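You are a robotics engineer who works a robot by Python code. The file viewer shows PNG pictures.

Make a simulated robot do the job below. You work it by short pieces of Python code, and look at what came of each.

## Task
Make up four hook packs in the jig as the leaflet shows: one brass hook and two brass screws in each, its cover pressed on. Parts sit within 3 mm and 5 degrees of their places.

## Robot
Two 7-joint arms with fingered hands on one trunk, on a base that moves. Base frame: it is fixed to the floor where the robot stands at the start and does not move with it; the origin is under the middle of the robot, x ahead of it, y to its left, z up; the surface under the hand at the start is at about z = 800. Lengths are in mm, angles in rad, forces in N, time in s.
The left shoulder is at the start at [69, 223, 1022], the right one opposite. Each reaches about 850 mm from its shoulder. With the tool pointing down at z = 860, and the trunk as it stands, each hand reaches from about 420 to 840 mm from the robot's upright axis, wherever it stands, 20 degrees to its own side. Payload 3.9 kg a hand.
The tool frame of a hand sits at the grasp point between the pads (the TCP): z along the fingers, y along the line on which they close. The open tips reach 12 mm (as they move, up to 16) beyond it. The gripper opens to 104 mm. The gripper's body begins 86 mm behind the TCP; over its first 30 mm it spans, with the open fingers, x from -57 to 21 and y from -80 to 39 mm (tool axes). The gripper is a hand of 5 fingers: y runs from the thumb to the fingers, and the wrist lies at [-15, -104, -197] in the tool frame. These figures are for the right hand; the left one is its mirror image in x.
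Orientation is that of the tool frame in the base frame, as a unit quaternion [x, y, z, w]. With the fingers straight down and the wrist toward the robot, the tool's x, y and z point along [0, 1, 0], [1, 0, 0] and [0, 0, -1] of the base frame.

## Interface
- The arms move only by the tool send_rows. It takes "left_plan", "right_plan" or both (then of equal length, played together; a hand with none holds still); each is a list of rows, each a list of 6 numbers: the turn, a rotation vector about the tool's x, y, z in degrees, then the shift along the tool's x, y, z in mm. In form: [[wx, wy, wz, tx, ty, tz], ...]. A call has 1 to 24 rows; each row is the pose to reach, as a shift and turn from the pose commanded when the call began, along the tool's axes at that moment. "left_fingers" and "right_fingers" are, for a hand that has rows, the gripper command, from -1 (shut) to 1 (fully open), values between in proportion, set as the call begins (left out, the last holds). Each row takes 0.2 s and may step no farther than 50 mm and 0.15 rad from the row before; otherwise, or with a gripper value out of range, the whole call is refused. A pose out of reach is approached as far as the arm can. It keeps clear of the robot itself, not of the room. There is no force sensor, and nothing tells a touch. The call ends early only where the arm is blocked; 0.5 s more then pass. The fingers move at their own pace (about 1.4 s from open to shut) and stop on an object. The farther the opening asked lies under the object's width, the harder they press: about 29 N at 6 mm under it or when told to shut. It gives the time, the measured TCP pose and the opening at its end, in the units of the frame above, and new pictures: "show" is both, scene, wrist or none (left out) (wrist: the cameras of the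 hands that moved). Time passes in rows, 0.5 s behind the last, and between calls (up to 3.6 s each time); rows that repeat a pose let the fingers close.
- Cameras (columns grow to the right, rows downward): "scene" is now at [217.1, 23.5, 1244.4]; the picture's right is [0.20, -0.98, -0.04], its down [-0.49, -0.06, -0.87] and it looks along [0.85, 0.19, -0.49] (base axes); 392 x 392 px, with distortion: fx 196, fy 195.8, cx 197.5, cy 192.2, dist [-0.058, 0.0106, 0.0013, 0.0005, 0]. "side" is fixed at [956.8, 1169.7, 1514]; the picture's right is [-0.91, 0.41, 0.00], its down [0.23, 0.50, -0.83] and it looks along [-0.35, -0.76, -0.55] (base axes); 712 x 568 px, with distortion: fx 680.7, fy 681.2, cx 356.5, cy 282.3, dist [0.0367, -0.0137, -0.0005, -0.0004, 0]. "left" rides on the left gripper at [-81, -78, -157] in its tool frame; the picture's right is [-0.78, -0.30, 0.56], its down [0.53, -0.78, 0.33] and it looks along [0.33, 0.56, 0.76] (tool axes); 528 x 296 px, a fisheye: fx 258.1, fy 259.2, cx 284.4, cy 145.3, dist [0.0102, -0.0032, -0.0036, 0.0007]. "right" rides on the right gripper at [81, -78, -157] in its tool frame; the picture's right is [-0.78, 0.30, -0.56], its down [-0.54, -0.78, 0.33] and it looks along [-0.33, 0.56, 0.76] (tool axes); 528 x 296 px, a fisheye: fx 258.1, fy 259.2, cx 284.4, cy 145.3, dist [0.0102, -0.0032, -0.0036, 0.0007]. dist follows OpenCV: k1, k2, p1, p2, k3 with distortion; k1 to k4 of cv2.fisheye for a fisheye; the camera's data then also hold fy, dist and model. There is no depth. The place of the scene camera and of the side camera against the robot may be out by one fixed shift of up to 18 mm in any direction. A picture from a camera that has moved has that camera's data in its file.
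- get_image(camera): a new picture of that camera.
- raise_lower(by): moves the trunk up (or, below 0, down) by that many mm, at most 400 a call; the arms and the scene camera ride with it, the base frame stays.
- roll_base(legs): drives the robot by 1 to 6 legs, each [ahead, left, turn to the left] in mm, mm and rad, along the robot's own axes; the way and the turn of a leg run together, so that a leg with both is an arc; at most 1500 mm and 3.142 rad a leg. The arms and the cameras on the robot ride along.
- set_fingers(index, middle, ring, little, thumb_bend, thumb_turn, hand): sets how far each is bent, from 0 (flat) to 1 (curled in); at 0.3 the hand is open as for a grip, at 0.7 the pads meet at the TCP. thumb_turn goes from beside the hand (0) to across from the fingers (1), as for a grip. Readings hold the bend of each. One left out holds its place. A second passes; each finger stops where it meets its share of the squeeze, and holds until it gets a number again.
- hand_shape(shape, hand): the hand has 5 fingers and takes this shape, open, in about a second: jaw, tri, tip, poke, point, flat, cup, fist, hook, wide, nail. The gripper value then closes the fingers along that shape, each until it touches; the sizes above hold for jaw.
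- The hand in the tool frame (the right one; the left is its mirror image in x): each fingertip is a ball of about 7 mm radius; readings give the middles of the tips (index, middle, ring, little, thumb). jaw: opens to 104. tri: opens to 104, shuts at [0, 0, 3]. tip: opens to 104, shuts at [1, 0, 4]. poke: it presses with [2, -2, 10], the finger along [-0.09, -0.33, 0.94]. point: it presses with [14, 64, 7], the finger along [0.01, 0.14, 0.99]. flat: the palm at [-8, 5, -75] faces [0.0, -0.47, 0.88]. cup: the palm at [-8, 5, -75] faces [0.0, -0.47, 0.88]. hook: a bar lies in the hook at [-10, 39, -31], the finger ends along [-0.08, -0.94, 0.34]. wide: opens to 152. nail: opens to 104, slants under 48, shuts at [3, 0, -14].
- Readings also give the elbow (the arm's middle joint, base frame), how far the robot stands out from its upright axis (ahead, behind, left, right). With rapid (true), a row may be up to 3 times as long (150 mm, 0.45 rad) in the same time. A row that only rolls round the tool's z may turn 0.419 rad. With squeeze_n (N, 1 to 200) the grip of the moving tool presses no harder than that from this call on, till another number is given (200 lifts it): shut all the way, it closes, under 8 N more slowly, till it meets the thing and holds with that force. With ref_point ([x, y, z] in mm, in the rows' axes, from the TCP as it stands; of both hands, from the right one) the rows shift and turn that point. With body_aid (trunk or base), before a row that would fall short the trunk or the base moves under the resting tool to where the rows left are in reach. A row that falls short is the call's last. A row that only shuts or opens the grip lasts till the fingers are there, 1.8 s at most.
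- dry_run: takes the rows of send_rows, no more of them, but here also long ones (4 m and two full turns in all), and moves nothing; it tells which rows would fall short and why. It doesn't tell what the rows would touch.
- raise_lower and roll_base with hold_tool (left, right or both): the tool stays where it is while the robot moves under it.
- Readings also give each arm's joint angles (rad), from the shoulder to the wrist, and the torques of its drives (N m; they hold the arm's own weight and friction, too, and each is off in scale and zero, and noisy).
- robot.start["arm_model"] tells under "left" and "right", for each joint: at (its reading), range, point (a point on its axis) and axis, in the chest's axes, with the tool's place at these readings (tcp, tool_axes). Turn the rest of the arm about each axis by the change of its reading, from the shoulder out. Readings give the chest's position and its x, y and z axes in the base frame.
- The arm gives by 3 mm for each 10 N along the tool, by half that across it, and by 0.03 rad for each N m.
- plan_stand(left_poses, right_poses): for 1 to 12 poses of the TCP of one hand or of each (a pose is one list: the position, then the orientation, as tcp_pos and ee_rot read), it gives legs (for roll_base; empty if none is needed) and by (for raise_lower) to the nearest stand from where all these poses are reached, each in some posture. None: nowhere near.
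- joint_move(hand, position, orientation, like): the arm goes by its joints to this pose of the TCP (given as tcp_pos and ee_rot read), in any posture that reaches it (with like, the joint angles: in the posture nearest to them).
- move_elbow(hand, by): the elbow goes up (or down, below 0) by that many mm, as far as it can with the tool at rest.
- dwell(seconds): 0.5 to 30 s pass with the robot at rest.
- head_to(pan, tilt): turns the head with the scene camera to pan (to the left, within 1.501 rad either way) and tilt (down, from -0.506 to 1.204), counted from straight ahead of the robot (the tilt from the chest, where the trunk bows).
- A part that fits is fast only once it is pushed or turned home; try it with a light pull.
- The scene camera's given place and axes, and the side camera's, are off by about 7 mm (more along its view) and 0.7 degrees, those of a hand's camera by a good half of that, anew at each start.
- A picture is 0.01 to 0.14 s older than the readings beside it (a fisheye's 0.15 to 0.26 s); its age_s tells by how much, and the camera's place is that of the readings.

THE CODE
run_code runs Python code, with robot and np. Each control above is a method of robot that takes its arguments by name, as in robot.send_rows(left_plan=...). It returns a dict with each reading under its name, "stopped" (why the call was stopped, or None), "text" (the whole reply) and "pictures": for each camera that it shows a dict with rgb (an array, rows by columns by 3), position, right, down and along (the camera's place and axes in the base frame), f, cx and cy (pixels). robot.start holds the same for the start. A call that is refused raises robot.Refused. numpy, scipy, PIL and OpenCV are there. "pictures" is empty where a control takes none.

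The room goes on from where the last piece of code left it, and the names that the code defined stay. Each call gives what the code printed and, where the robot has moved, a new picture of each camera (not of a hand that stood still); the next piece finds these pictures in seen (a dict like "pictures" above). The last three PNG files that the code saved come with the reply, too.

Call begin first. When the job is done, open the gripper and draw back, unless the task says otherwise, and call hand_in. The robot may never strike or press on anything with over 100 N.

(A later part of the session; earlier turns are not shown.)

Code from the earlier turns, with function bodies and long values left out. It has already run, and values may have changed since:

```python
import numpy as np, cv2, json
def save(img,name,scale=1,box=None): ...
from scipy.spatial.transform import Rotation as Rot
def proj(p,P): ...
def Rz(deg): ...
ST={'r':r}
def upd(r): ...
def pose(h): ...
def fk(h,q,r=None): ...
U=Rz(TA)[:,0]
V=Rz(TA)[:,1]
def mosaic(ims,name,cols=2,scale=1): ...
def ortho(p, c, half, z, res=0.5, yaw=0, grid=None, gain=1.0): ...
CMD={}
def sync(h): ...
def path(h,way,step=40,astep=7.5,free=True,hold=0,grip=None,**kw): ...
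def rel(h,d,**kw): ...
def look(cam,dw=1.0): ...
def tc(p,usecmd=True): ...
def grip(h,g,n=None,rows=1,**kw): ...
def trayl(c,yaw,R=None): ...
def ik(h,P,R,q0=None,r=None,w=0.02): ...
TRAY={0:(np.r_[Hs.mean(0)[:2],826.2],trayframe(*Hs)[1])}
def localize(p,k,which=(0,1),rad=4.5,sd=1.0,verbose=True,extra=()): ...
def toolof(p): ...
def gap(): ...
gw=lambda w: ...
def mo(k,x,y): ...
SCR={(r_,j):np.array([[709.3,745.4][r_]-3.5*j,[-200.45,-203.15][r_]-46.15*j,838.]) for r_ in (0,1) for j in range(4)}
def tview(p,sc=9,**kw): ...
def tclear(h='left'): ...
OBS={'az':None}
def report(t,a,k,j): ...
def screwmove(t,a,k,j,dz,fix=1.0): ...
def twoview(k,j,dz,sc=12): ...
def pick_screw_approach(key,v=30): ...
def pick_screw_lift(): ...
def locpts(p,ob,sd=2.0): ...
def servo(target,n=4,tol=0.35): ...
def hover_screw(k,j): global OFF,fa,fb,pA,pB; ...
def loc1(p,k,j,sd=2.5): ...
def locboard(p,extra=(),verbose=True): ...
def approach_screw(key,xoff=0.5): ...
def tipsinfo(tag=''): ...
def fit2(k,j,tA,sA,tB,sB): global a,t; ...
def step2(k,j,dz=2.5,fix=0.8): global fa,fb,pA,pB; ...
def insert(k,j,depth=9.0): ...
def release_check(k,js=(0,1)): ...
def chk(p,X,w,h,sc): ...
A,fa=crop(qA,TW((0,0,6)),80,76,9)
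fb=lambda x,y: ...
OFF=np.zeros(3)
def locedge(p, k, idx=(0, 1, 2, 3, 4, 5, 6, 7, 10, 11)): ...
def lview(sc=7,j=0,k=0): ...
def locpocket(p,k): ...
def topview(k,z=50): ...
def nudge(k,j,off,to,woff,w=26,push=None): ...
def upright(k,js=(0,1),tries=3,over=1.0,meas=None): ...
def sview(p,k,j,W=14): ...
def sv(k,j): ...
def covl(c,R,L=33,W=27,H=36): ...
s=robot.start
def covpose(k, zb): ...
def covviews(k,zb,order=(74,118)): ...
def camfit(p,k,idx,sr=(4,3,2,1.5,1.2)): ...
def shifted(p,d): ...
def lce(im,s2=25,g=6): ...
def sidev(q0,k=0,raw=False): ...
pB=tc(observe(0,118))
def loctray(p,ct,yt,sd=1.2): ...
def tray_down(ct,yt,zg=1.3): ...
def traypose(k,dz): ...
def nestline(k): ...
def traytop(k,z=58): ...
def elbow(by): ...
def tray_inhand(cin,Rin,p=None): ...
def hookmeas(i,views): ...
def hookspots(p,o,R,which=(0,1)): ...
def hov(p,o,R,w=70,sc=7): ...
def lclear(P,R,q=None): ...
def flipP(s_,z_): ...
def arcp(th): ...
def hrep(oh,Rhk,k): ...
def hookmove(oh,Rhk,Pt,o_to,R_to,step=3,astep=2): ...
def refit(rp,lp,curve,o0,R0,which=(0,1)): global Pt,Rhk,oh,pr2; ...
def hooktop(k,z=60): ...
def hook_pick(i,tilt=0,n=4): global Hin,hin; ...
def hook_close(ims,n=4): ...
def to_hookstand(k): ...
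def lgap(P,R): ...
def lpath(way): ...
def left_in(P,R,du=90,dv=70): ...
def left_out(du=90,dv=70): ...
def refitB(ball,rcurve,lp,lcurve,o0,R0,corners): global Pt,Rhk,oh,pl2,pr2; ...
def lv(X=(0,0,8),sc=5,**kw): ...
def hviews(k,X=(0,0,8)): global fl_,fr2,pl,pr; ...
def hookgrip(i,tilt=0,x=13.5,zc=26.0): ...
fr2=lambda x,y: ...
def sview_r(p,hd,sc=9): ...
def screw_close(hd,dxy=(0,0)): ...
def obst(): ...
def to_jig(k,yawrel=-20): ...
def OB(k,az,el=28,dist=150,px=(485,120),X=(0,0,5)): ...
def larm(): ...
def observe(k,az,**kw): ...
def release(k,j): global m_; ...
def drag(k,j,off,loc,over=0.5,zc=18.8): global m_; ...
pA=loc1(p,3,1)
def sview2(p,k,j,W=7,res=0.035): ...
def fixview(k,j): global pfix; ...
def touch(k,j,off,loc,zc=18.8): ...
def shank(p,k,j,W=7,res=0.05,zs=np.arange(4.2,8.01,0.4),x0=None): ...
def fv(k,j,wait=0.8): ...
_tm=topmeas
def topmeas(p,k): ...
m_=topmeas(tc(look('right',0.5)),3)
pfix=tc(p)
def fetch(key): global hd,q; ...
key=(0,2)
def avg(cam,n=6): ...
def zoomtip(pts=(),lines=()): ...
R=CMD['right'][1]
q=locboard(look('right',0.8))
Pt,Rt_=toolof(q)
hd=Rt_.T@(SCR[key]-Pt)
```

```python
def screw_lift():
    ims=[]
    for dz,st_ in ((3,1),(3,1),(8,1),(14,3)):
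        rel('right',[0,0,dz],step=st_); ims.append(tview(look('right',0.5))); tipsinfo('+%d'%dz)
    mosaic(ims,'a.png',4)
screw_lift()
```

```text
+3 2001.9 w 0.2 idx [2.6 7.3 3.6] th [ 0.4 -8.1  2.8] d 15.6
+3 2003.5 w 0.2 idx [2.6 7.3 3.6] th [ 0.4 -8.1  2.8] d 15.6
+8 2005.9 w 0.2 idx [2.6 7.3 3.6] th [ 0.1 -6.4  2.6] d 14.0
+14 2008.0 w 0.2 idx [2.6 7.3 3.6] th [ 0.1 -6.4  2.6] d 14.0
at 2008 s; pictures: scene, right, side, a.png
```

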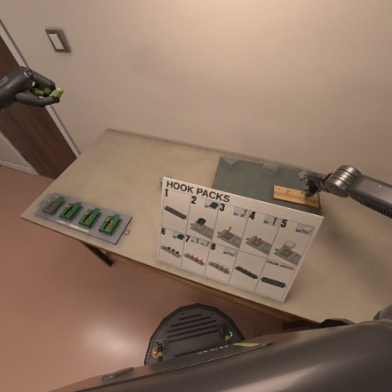

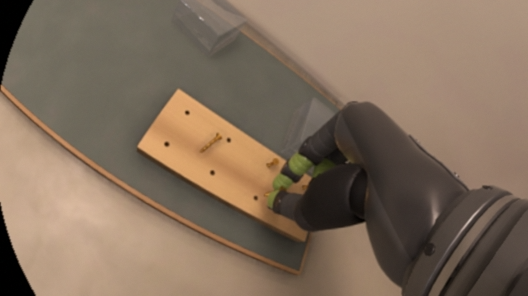

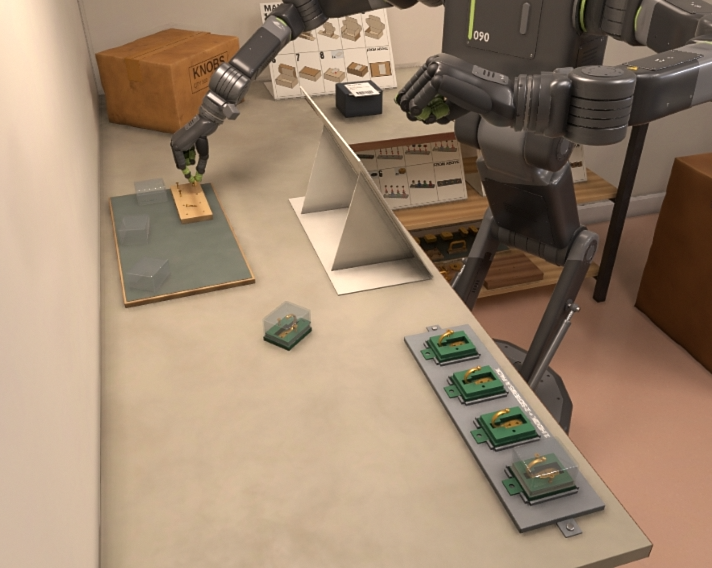

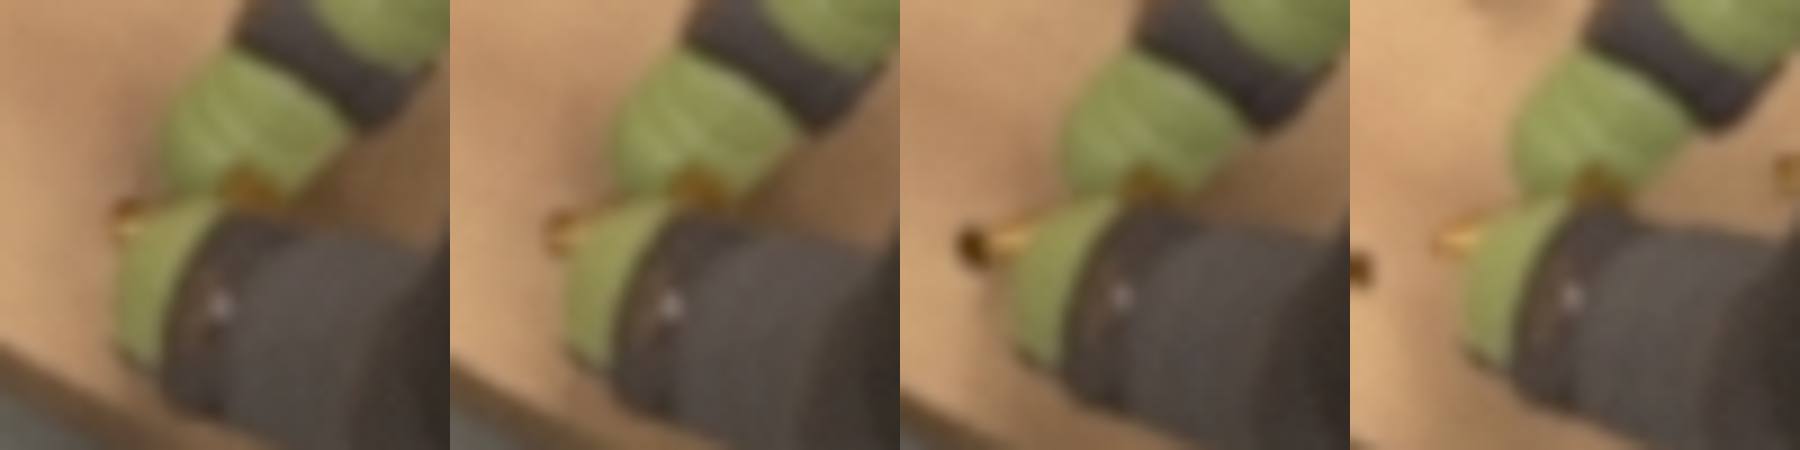

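```python
k,j=3,0; OBS['az']=None; hover_screw(k,j); tipsinfo('')
```

```text
left elbow up 1050.8
obs 118 gap 34 arm 29 tclear 131
loc left 1 [ 0.28  0.63 -0.72] [0. 0.]
loc 1 [ 0.28  0.63 -0.72] [0. 0.]
FELL SHORT [ 1.22 30.7   1.2 ]
t: 2035.9
left_tcp_pos: [588.6, 435.6, 877.1]
left_ee_rot: [0.899, 0.121, 0.168, 0.385]
left_gripper_width: 0.0
left_shape: fist
left_bend: [1.0, 1.0, 1.0, 1.0, 0.86, 0.85]
left_fingertips: [[-5.9, -5.3, -58.0], [9.4, -6.8, -57.5], [23.6, -8.9, -61.9], [37.3, -9.9, -67.0], [-19.9, 18.2, -20.0]]
left_joint angles: [1.265, 0.398, -2.147, 1.278, -1.792, -0.665, 3.002]
left_joint torques: [16.56, 0.89
FELL SHORT [ 8.56 58.75  6.1 ]
t: 2036.5
left_tcp_pos: [588.7, 433.1, 875.3]
left_ee_rot: [0.9, 0.114, 0.163, 0.387]
left_gripper_width: 0.0
left_shape: fist
left_bend: [1.0, 1.0, 1.0, 1.0, 0.86, 0.85]
left_fingertips: [[-5.9, -5.3, -58.0], [9.4, -6.8, -57.5], [23.6, -8.9, -61.9], [37.3, -9.9, -67.0], [-19.9, 18.2, -20.0]]
left_joint angles: [1.365, 0.314, -2.36, 1.26, -1.637, -0.799, 3.011]
left_joint torques: [18.09, 0.74, 5.
obs 74 gap 30 arm 31 tclear 132
loc 1 [-0.1   0.14 -0.01] [-0. -0.]
 2037.3 w 0.1 idx [1.5 7.  3.8] th [ 0.4 -7.4  2.5] d 14.5
at 2037 s; pictures: scene, right, left, side, a.png
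```

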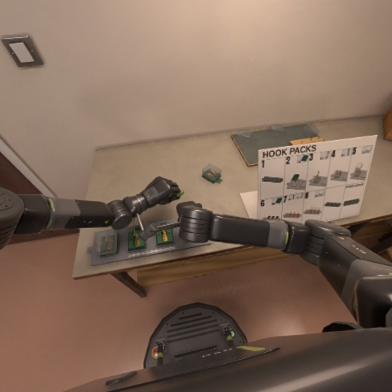

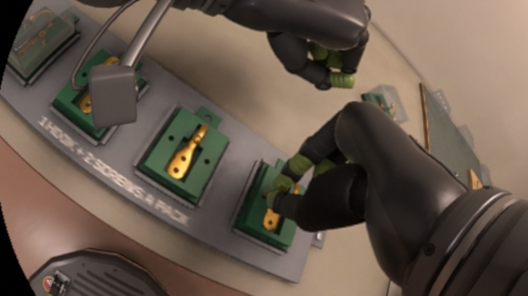

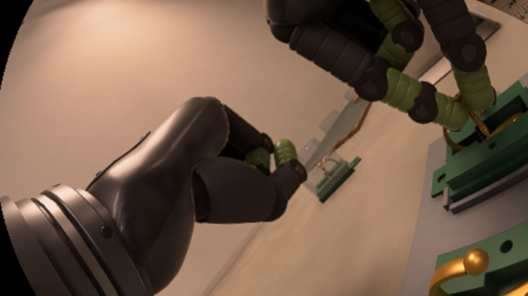

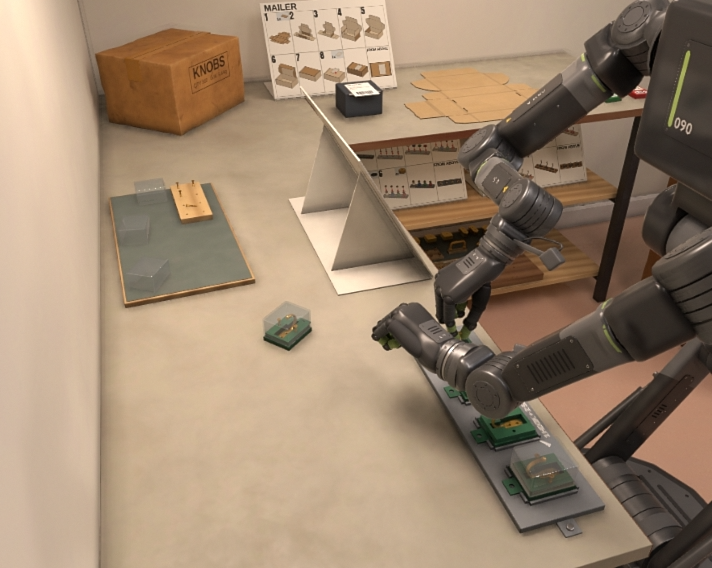

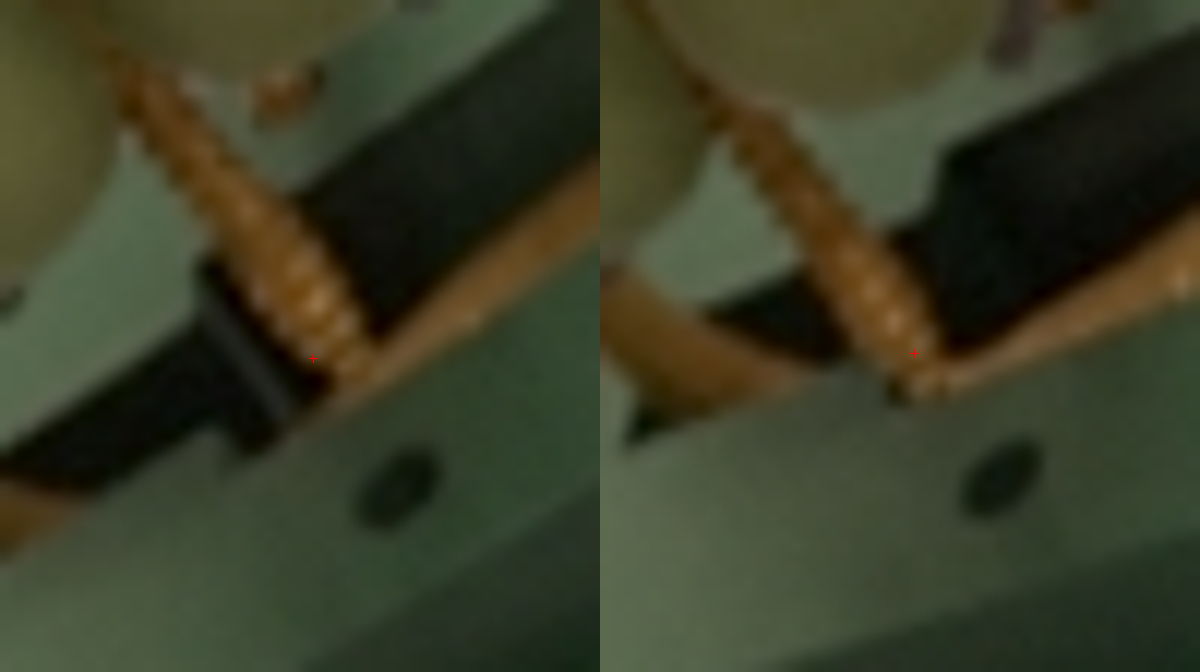

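```python
r_=ST['r']; print(r_['left_joint angles'],r_['left_elbow'],r_['stopped'],r_['chest position'],r_['robot x, y, heading']); print(r_['text'][-600:]); print(gap(),larm(),tclear(),CMD['left'][0])
print([j_['range'] for j_ in s['arm_model']['left']['joints']] if 'joints' in s['arm_model']['left'] else s['arm_model']['left'])
```

```text
[1.365, 0.314, -2.358, 1.26, -1.637, -0.798, 3.011] [413.2, 806.1, 1159.1] None [36.1, 537.5, 1241.6] [63.6, 537.0, -0.118]
 0.98, 0.99, 0.7, 1.0]
right_fingertips: [[1.5, 7.0, 3.8], [-7.8, -4.3, -52.7], [-25.4, -6.4, -60.1], [-36.2, -6.6, -66.1], [0.4, -7.4, 2.5]]
right_joint angles: [0.684, 0.44, -1.225, 1.993, 0.176, -1.583, 1.258]
right_joint torques: [9.97, 0.01, 3.88, 2.78, -0.78, 0.24, 0.12]
right_elbow: [232.1, 170.3, 1009.7]
trunk travel left (down, up): [-356.0, 36.0]
robot x, y, heading: [63.6, 537.0, -0.118]
stands out: [567.0, 330.0, 391.0, 414.0]
chest position: [36.1, 537.5, 1241.6]
chest axes: [[0.9931, -0.1171, -0.0072], [0.1171, 0.9931, 0.0], [0.0072, -0.0008, 1.0]]
head pan, tilt: [-0.201, 0.901]
31.842506232402826 31.876873251117743 132 [588.7 433.1 875.3]
{'at': [1.60396, 0.61837, -0.59778, 1.75772, 0.94841, -2.01376, 0.66672], 'range': [[-1.15192, 2.96706], [-0.40143, 2.56563], [-2.56563, 2.56563], [0.03491, 2.51327], [-2.86234, 2.86234], [-2.00713, 2.00713], [-3.00197, 3.00197]], 'point': [[37.1, 153.8, 0.2], [37.1, 223.3, 0.2], [117.2, 280.2, 3.0], [309.9, 404.0, 26.5], [340.5, 359.7, 109.3], [369.3, 244.9, 277.4], [410.9, 244.9, 241.5]], 'axis': [[0.0, -1.0, 0.0002], [-0.0358, 0.0002, 0.9994], [-0.8144, -0.5796, -0.0291], [0.499, -0.6737, -0.5452], [-0.1399, 0.5582, -0.8178], [-0.404, -0.7862, -0.4675], [-0.7567, 0.0001, 0.6537]], 'slides': [False, False, False, False, False, False, False], 'tcp': [513.0, 229.8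, 106.7], 'tool_axes': [[-0.0004, 1.0, -0.0006], [0.9775, 0.0005, 0.2109], [0.2109, -0.0005, -0.9775]]}
at 2037 s; pictures: none, as the robot has not moved
```

```python
for by in (-40.,):
    upd(robot.move_elbow(hand='left',by=by)); r_=ST['r']; print(by,r_['left_joint angles'],r_['left_elbow'],larm(),gap())
for az in (118,100,88,74):
    for q0 in (None,[1.2,0.6,-1.5,1.3,-2.2,-0.5,2.8],[1.5,0.6,-1.8,1.3,-0.5,-0.5,1.5],[1.5,0.6,-1.8,1.3,1.0,0.6,0]):
        qq,e_=ik('left',*OB(3,az),q0=q0); print(az,np.round(qq,2),round(e_,3),np.round(fk('left',qq)[0][3]))
```

```text
-40.0 [1.365, 0.314, -2.358, 1.26, -1.637, -0.798, 3.011] [413.2, 806.1, 1159.1] 31.835219064460105 31.842506232402826
118 [ 1.35  0.42 -2.33  1.52 -1.12 -0.89  2.49] 0.0 [ 405.  840. 1159.]
118 [ 0.87  0.59 -1.58  1.52 -1.42 -0.43  2.26] 0.001 [ 333.  895. 1058.]
118 [ 1.12  0.55 -1.96  1.53 -1.27 -0.66  2.36] 0.001 [ 372.  879. 1108.]
118 [ 1.11  0.55 -1.93  1.52  1.86  0.64 -0.79] 0.001 [ 370.  881. 1105.]
100 [ 1.36  0.32 -2.34  1.3  -1.57 -0.78  2.9 ] 0.095 [ 413.  808. 1160.]
100 [ 1.35  0.33 -2.33  1.3  -1.58 -0.77  2.9 ] 0.095 [ 412.  810. 1159.]
100 [ 1.36  0.32 -2.34  1.3  -1.57 -0.78  2.9 ] 0.095 [ 413.  808. 1161.]
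100 [ 1.15  0.43 -1.92  1.24  1.05  0.55  0.  ] 0.0 [ 386.  842. 1108.]
88 [ 1.41  0.22 -2.43  1.26 -1.57 -0.81  2.9 ] 0.391 [ 419.  777. 1172.]
88 [ 1.41  0.22 -2.43  1.26 -1.57 -0.81  2.9 ] 0.391 [ 419.  777. 1172.]
88 [ 1.41  0.22 -2.43  1.26 -1.57 -0.81  2.9 ] 0.391 [ 419.  777. 1172.]
88 [ 1.23  0.27 -2.11  0.99  0.85  0.78  0.35] 0.0 [ 404.  790. 1124.]
74 [ 1.42  0.15 -2.47  1.25 -1.6  -0.8   2.9 ] 0.732 [ 421.  752. 1177.]
74 [ 1.42  0.15 -2.47  1.25 -1.6  -0.8   2.9 ] 0.732 [ 421.  752. 1177.]
74 [ 1.01  0.09 -1.47  0.54 -0.18  1.04  0.93] 0.002 [ 376.  730. 1066.]
74 [ 1.19  0.03 -2.22  0.54  0.67  1.09  0.7 ] 0.002 [ 396.  715. 1107.]
at 2038 s; pictures: scene, side
```

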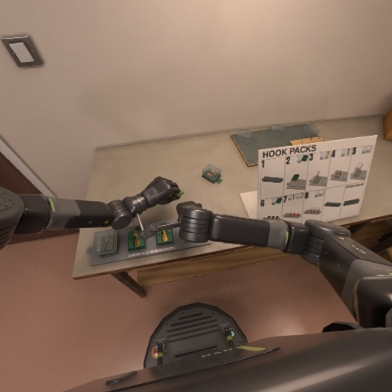

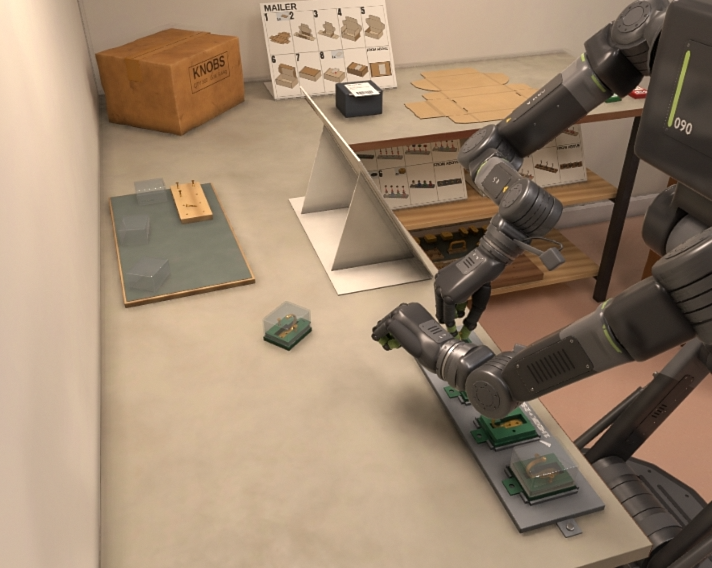

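```python
P118,R118=OB(3,118); path('left',[(P118,R118)]); OBS['az']=118
Pf=P118+V*170+U*60+[0,0,210]
lpath([(P118+V*30+U*25+[0,0,20],R118),(P118+V*90+U*60+[0,0,130],R118),(Pf,R118)]); OBS['az']=None
print(ST['r']['left_joint angles'],gap())
qq,e_=ik('left',Pf,R118,q0=[1.2,0.6,-1.9,1.6,1.8,0.6,-0.8]); print(qq,e_)
```

```text
path gap 48 lclear 29 table 62
gap 167 tclear 327 lclear 236
[0.798, 0.92, -0.808, 1.705, -1.276, 0.298, 2.224] 167.0763718211873
[ 1.77  0.96 -2.18  1.69  1.39  0.38  0.02] 0.0011577896644424117
at 2043 s; pictures: scene, left, side
```

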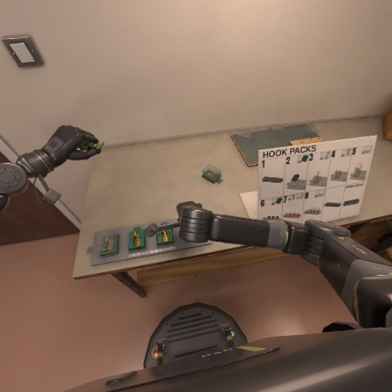

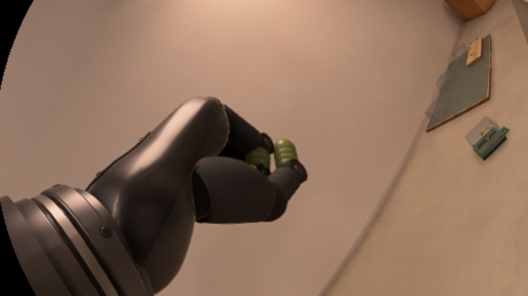

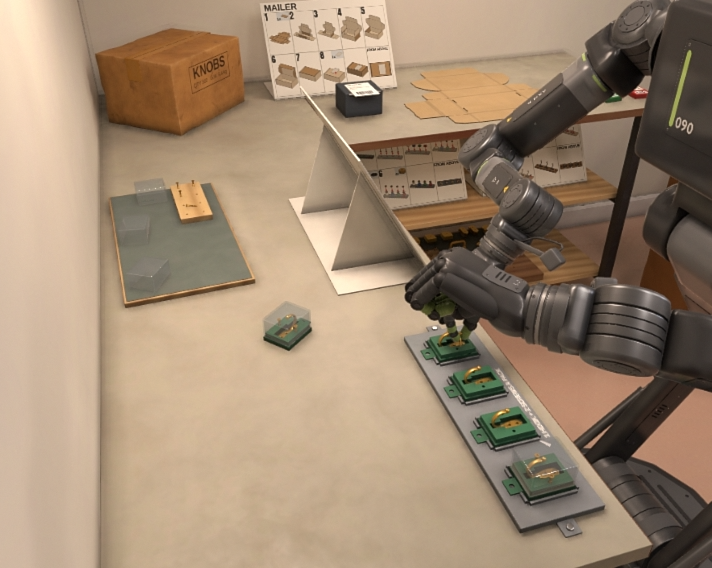

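```python
r_=upd(robot.joint_move(hand='left',position=list(map(float,Pf)),orientation=list(map(float,Rot.from_matrix(R118).as_quat())),like=list(map(float,qq)))); sync('left')
print(r_['left_joint angles'],r_['left_elbow'],r_['chest position'],pose('right')[0]-CMD['right'][0]); tipsinfo('')
def reobs(k,j,dz=7.5):
    global pA,pB,fa,fb,OFF
    pB=observe(k,118); print(ST['r']['left_joint angles'])
    q=localize(pB,k,which=(0,),sd=3); OFF=-q['loc']
    pB=loc1(pB,k,j); pA=loc1(observe(k,74),k,j); print(ST['r']['left_joint angles'])
    fa,fb=twoview(k,j,dz)
reobs(k,j)
```

```text
[1.686, 0.998, -2.051, 1.7, 1.3, 0.321, 0.061] [325.4, 999.7, 1255.7] [35.2, 539.8, 1245.3] [-0.98 -0.22  0.55]
 2047.2 w 0.1 idx [1.5 7.  3.8] th [ 0.4 -7.4  2.5] d 14.5
obs 118 gap 34 arm 31 tclear 133
[1.154, 0.543, -2.005, 1.538, 1.894, 0.681, -0.782]
loc left 1 [ 0.26  0.18 -0.07] [-0.  0.]
loc 1 [ 0.26  0.18 -0.07] [-0.  0.]
obs 74 gap 30 arm 32 tclear 150
loc 1 [-0.12  0.22  0.11] [ 0. -0.]
[1.21, 0.021, -2.309, 0.546, 0.77, 1.101, 0.67]
at 2056 s; pictures: scene, left, side, a.png
```

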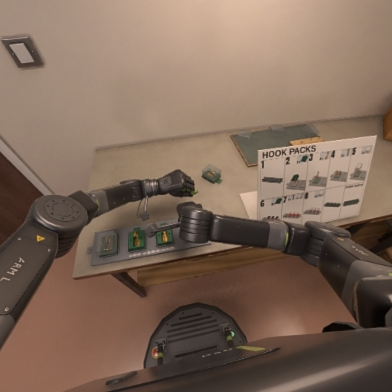

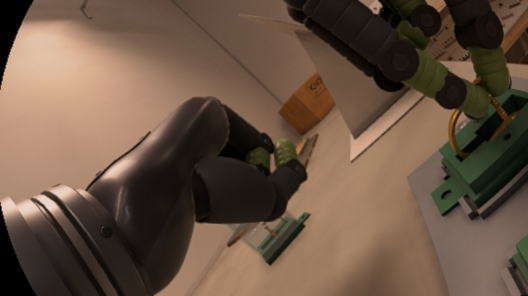

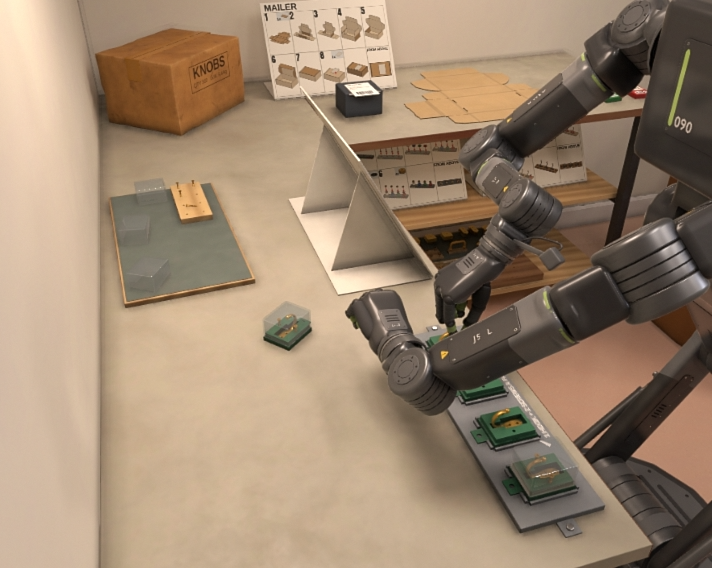

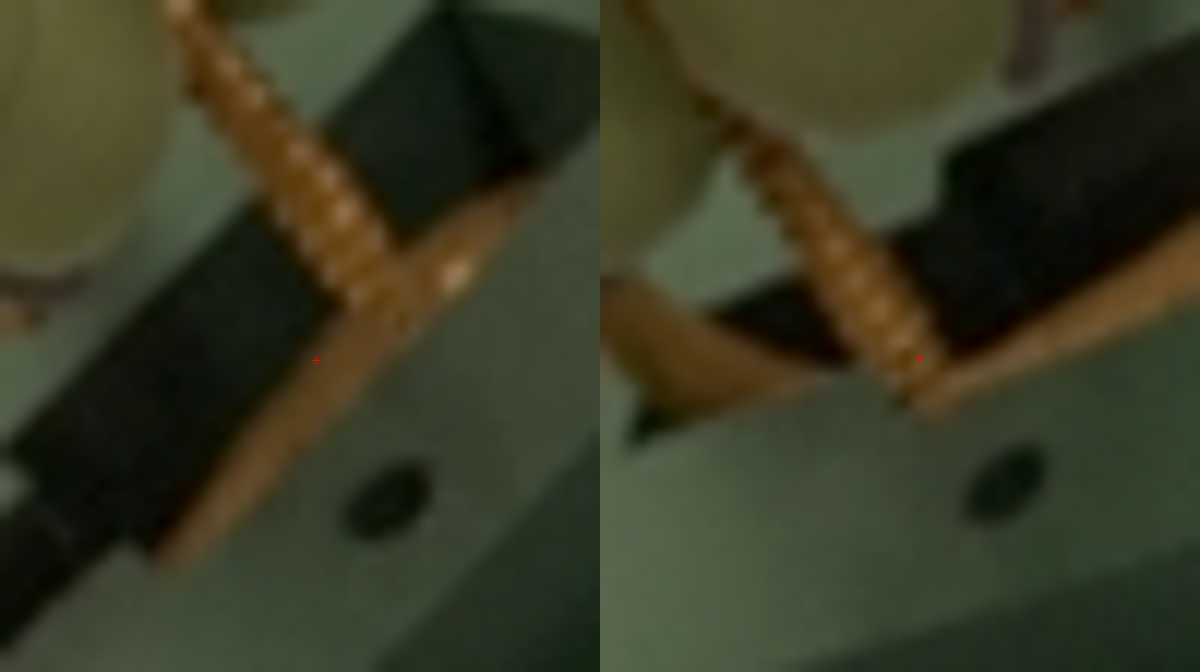

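```python
fit2(k,j,(402,331),[(217,78),(298,188),(352,262)],(935,412),[(772,168),(836,266),(885,340)])
```

```text
axisfit res [ 0.1 -0.7 -0.1  0.1  0.  -0.3  0.7  0.3 -0.2 -0.4] sd [0.06 0.13 0.19] [0.48 1.06]
tip-hole (u,v,z) [-2.2   4.98  8.51] tilt deg (u,v) [ 2.81 -8.57]
tip in tool [ 4.68 -1.69 21.37] head [ 0.95 -0.51 -3.32]
at 2056 s; pictures: none, as the robot has not moved
```

```python
step2(k,j,dz=3.0)
```

```text
loc 1 [-0.1   0.25  0.07] [ 0. -0.]
obs 118 gap 28 arm 28 tclear 130
loc 1 [ 0.15  0.39 -0.46] [0. 0.]
at 2063 s; pictures: scene, right, left, side, a.png
```

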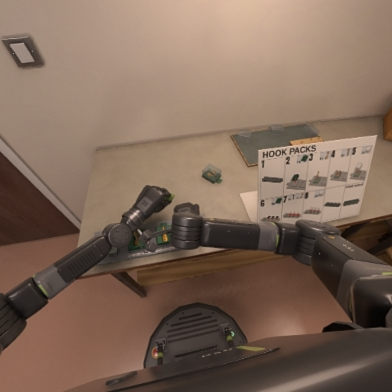

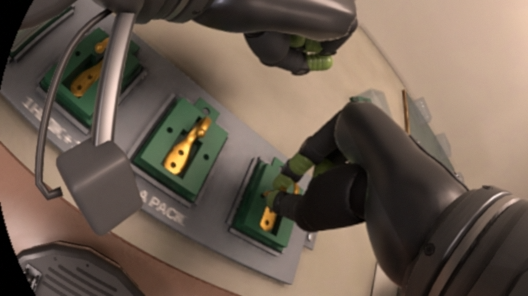

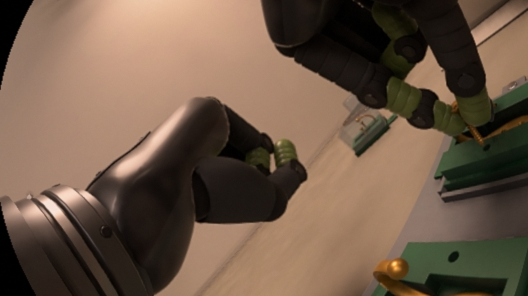

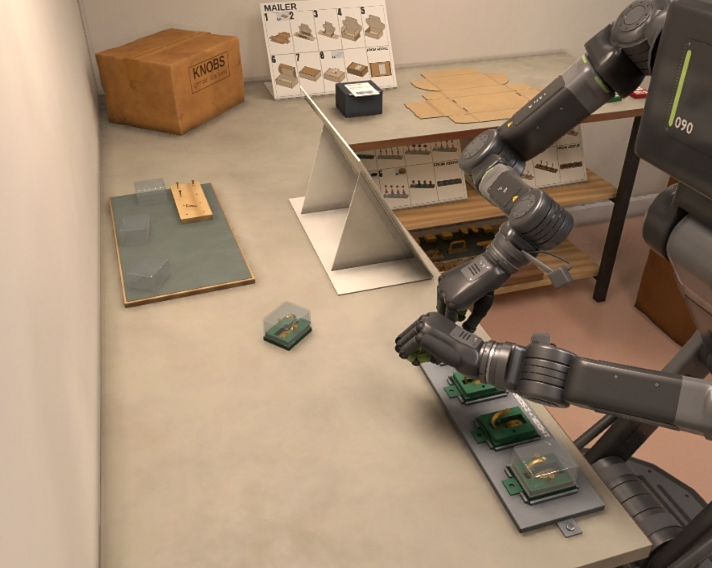

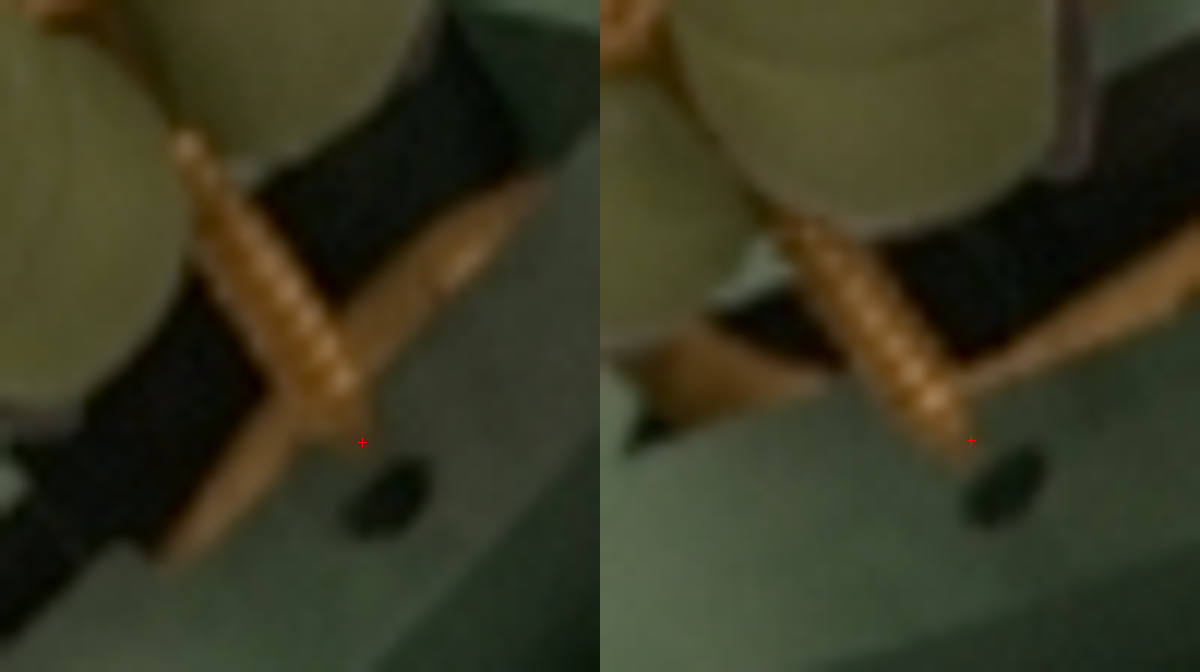

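```python
fit2(k,j,(362,446),[(222,235),(275,315),(320,385)],(966,468),[(822,262),(872,332),(922,405)])
im=insert(k,j,9.0); save(im,'a.png'); tipsinfo('')
```

```text
axisfit res [-0.1 -1.8  0.1  0.1 -0.4  0.1  1.8 -0.1  0.2 -0.1] sd [0.07 0.14 0.21] [0.54 1.18]
tip-hole (u,v,z) [0.38 0.97 3.04] tilt deg (u,v) [ 1.83 -3.85]
tip in tool [ 5.62 -1.3  21.25] head [ 0.99  0.42 -3.25]
 2065.8 w 0.1 idx [1.5 7.  3.8] th [ 0.4 -7.4  2.5] d 14.5
at 2066 s; pictures: scene, right, side, a.png
```

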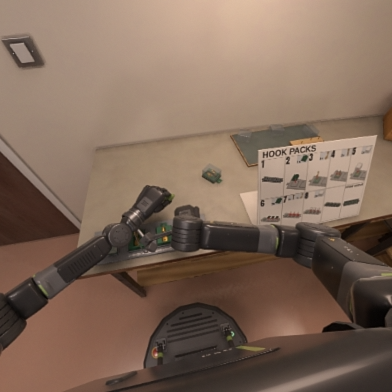

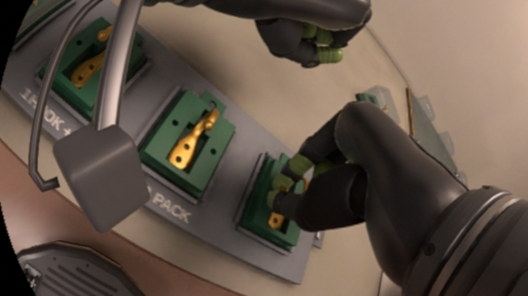

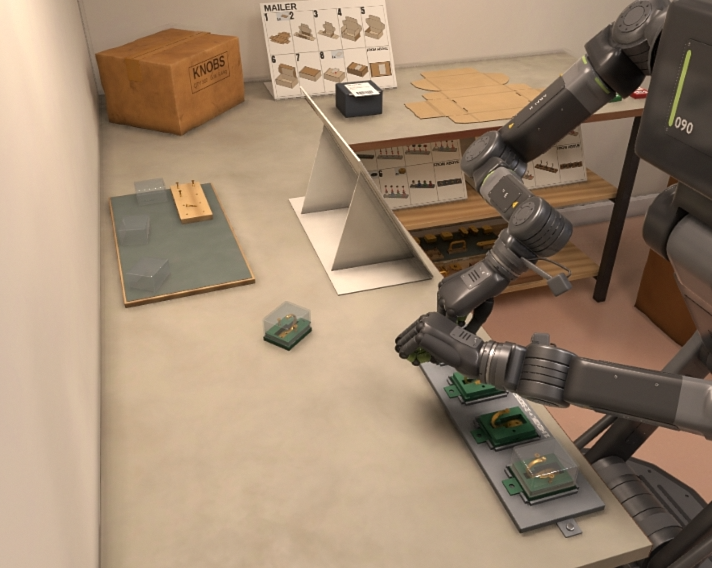

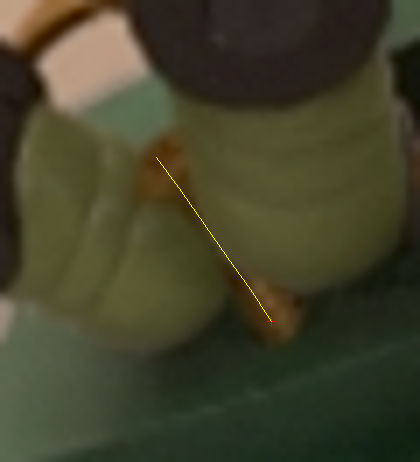

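```python
rel('right',[0,0,-0.8],step=.4); release(k,j)
```

```text
loc [0.11 1.73 0.  ] dyaw 0.09 heads du,dv,dia [[1.54, 1.88, 8.42], [0.93, -0.45, 8.64]]
[241. 154. 124.] 99.24153829385236
at 2073 s; pictures: scene, right, side, a.png
```

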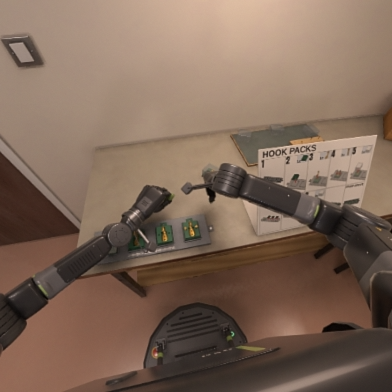

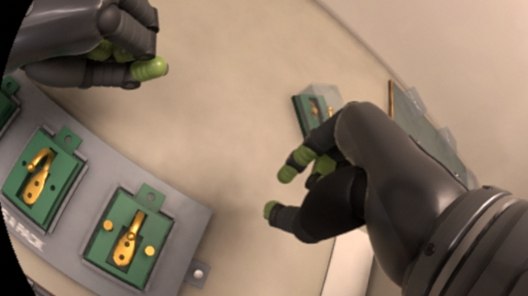

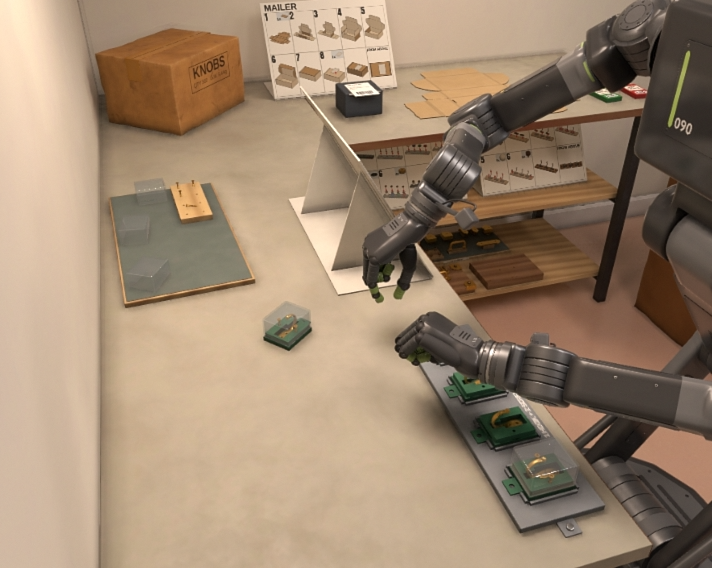

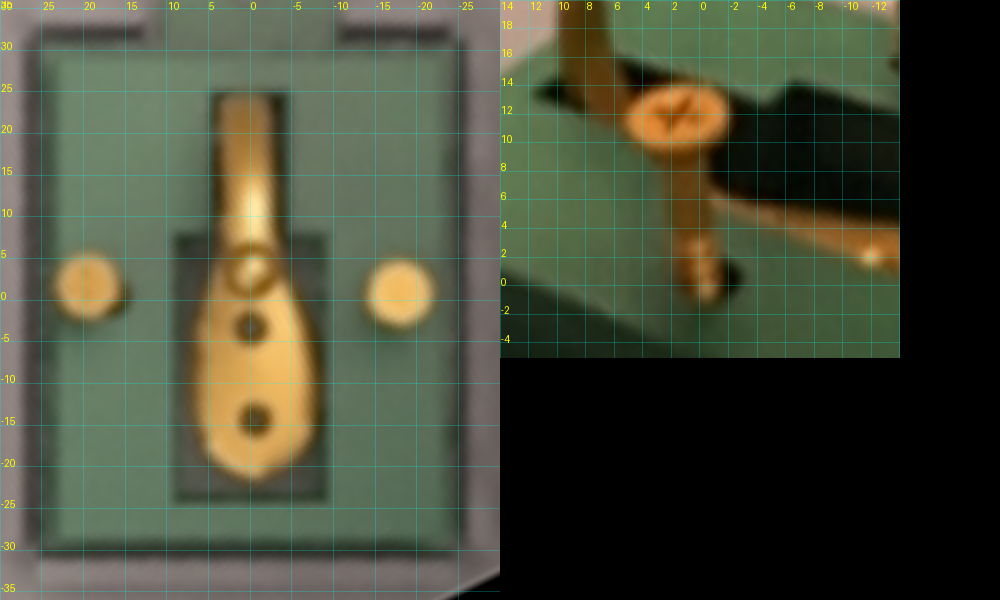

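```python
def shank2(p,k,j,W=7,res=0.05,zs=np.arange(0.8,7.21,0.4),ret=False):
    Hk=trayl(*TRAY[k])[1][j]; d=Hk-p['position']; d[2]=0; d/=np.linalg.norm(d); n=np.array([d[1],-d[0],0])
    a_=np.arange(-W,W,res); A,Z=np.meshgrid(a_,zs)
    P=Hk+A.reshape(-1,1)*n+Z.reshape(-1,1)*np.array([0,0,1.]); q=proj(p,P).astype(np.float32).reshape(A.shape+(2,))
    im=cv2.remap(p['rgb'].astype(np.float32),q[...,0],q[...,1],cv2.INTER_CUBIC); br=(im[:,:,0]-im[:,:,2])/(im[:,:,0]+im[:,:,2]+15)
    best=[]
    for x in np.arange(-4,4,0.05):
        for sl in np.arange(-12,12.1,0.5):
            e=np.abs(A-x-(Z-4)*np.tan(np.radians(sl))); w=np.clip((1.6-e)/0.4,-1,1)*(e<2.8)
            best.append(((br*(w>0)*w).sum()/(w*(w>0)).sum()-(br*(w<0)*w).sum()/(w*(w<0)).sum(),x,sl))
    b=max(best); return b[1],b[2],b[0]
def fv2(k,j,wait=0.8):
    if wait: look('left',wait)
    q=dict(pfix); q['rgb']=avg('left',3)['rgb']; print('shank x4 %.2f lean %.1f score %.2f'%shank2(q,k,j)); return sview2(q,k,j)
pfix=tc(look('left',0)); ims=[fv2(k,j,0)]
dd=touch(k,j,m_[1][j]-[0.25,0,0],m_[2]['loc']); ims.append(fv2(k,j))
rel('right',dd*1.8,step=0.3); ims.append(fv2(k,j))
mosaic(ims,'a.png',3)
```

```text
shank x4 -1.10 lean -7.5 score 0.33
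e [-0.27  0.3  -0.31]
shank x4 0.40 lean -7.5 score 0.24
shank x4 0.60 lean -7.5 score 0.24
at 2082 s; pictures: scene, right, side, a.png
```

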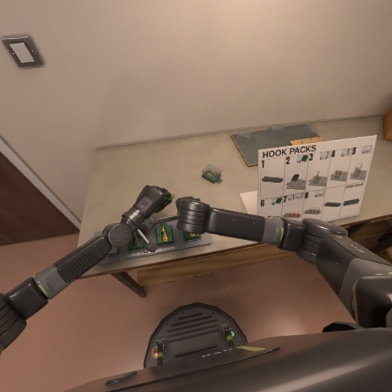

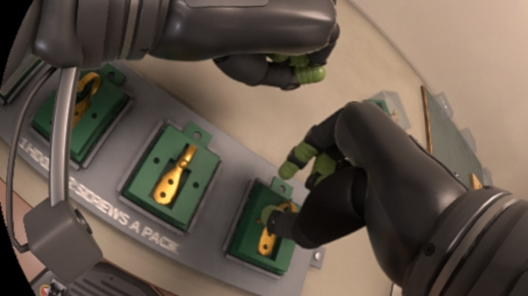

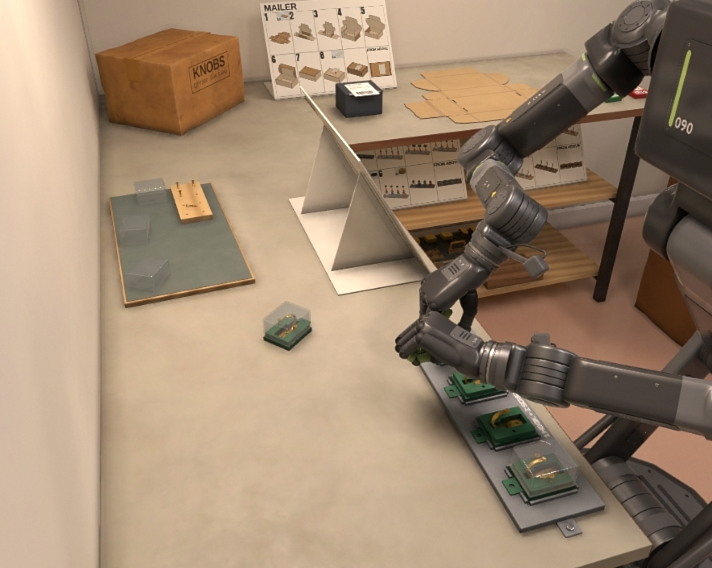

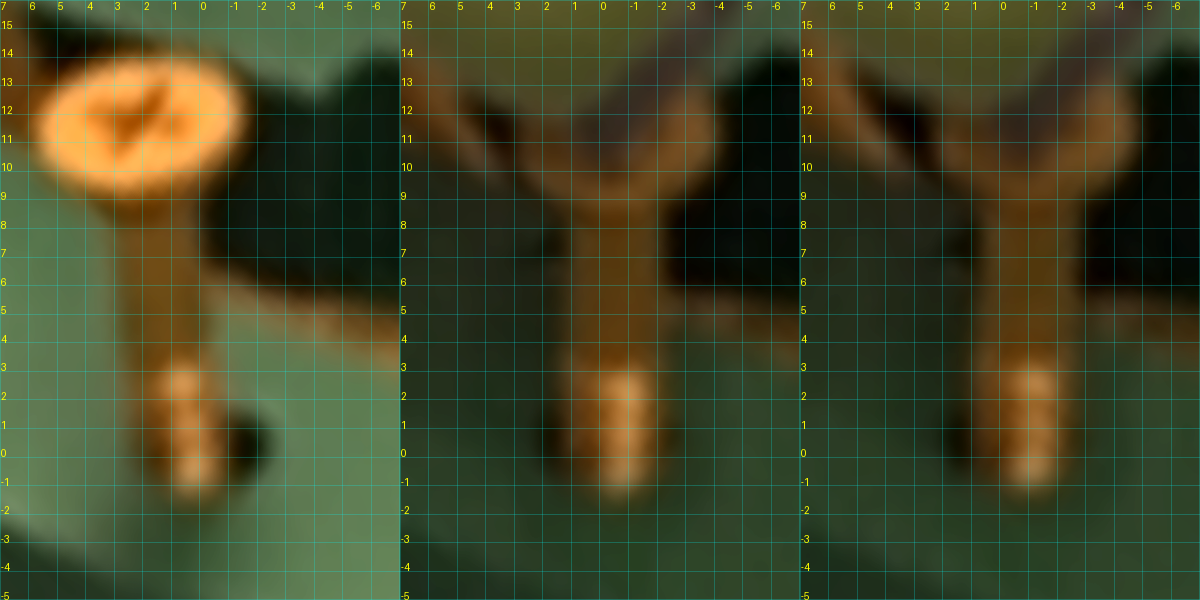

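```python
rel('right',[0,0,4],step=0.5); ims=[fv2(k,j)]
m_=topview(k,z=56); ims.append(fv2(k,j,0)); mosaic(ims+[m_[0]],'a.png',3)
```

```text
shank x4 0.40 lean 7.0 score 0.25
loc [2.28 1.19 0.  ] dyaw 0.05 heads du,dv,dia [[1.18, 1.6, 8.55], [3.16, -0.27, 8.64]]
shank x4 0.25 lean -0.5 score 0.32
at 2088 s; pictures: scene, right, side, a.png
```

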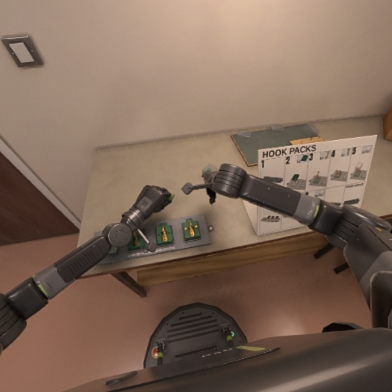

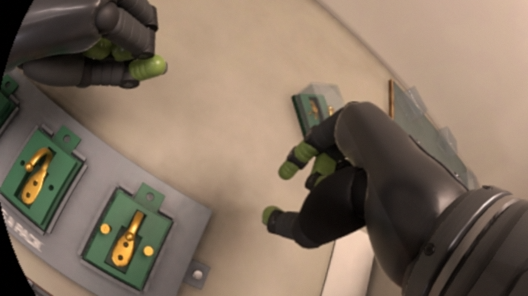

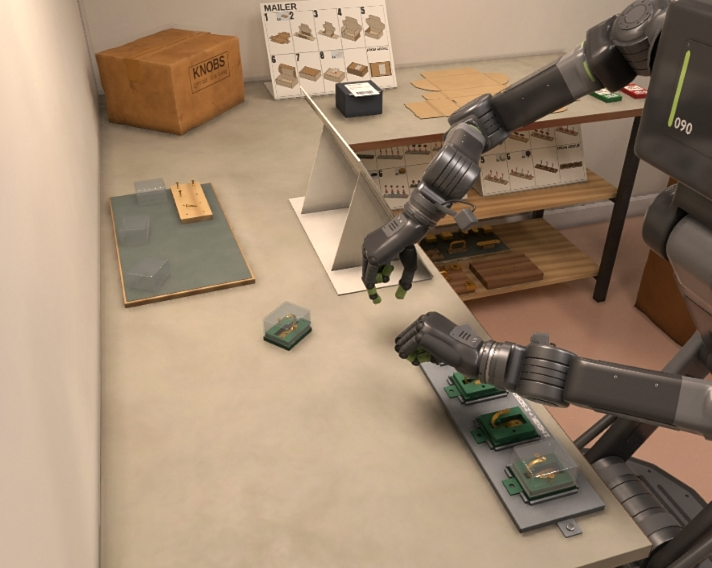

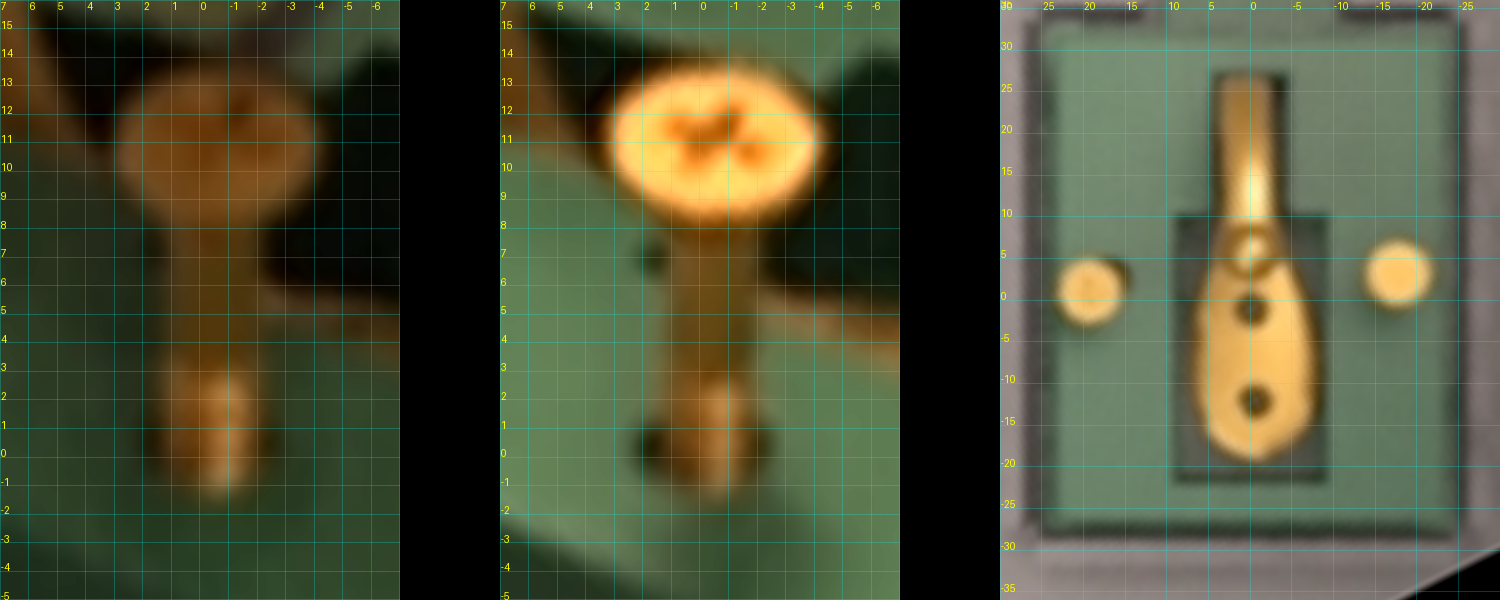

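```python
def orthog(q,k,res=0.2):
    c_,yaw=TRAY[k]; im=ortho(q,c_,(38,32),c_[2],res,yaw).astype(np.float32); g=np.log(im[:,:,1]+8); g=cv2.GaussianBlur(g,(0,0),1.5)
    return g
p0=tc(look('right',0.5)); r0=_tm(shifted(p0,Rz(TRAY[k][1])@np.array([0.,1.3,0])),k)
REFO=orthog(r0[2],k)
yy,xx=np.mgrid[:REFO.shape[0],:REFO.shape[1]]; A_=38-yy*0.2; B_=32-xx*0.2
MSK=((np.abs(A_)<33)&(np.abs(B_)<27)&(np.hypot(A_,np.abs(B_)-18.5)>7.5)&~((np.abs(B_)<6.5)&(A_>-22)&(A_<8))&~((np.abs(B_)<3.3)&(A_<23)&(A_>0))).astype(np.uint8)
def hp(g): return g-cv2.GaussianBlur(g,(0,0),10)
def topmeas(p,k):
    g=hp(orthog(p,k)); T=hp(REFO)[25:-25,25:-25]; M=MSK[25:-25,25:-25]
    cc=cv2.matchTemplate(g,T,cv2.TM_CCORR_NORMED,mask=M.astype(np.float32)); iy,ix=np.unravel_index(np.argmax(cc),cc.shape)
    sh=Rz(TRAY[k][1])@np.array([(iy-25)*0.2,(ix-25)*0.2,0]); print('cc %.2f'%cc.max(),np.round([(iy-25)*0.2,(ix-25)*0.2],1),end=' ')
    r_=_tm(shifted(p,sh),k); r_[2]['loc']=r_[2]['loc']+sh; return r_
m_=topmeas(p0,k); m_=topview(k,z=56); save(m_[0],'a.png')
```

```text
loc [2.32 0.04 0.  ] dyaw 0.02 heads du,dv,dia [[1.11, 1.7, 8.6], [3.22, -0.32, 8.62]]
cc 1.00 [2.4 1.4] loc [-0.08 -0.05  0.  ] dyaw 0.02 heads du,dv,dia [[1.11, 1.7, 8.6], [3.23, -0.32, 8.61]]
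cc 0.99 [2.4 0.8] loc [0.03 0.16 0.  ] dyaw 0.06 heads du,dv,dia [[1.0, 1.64, 8.57], [3.11, -0.16, 8.83]]
at 2090 s; pictures: scene, side, a.png
```

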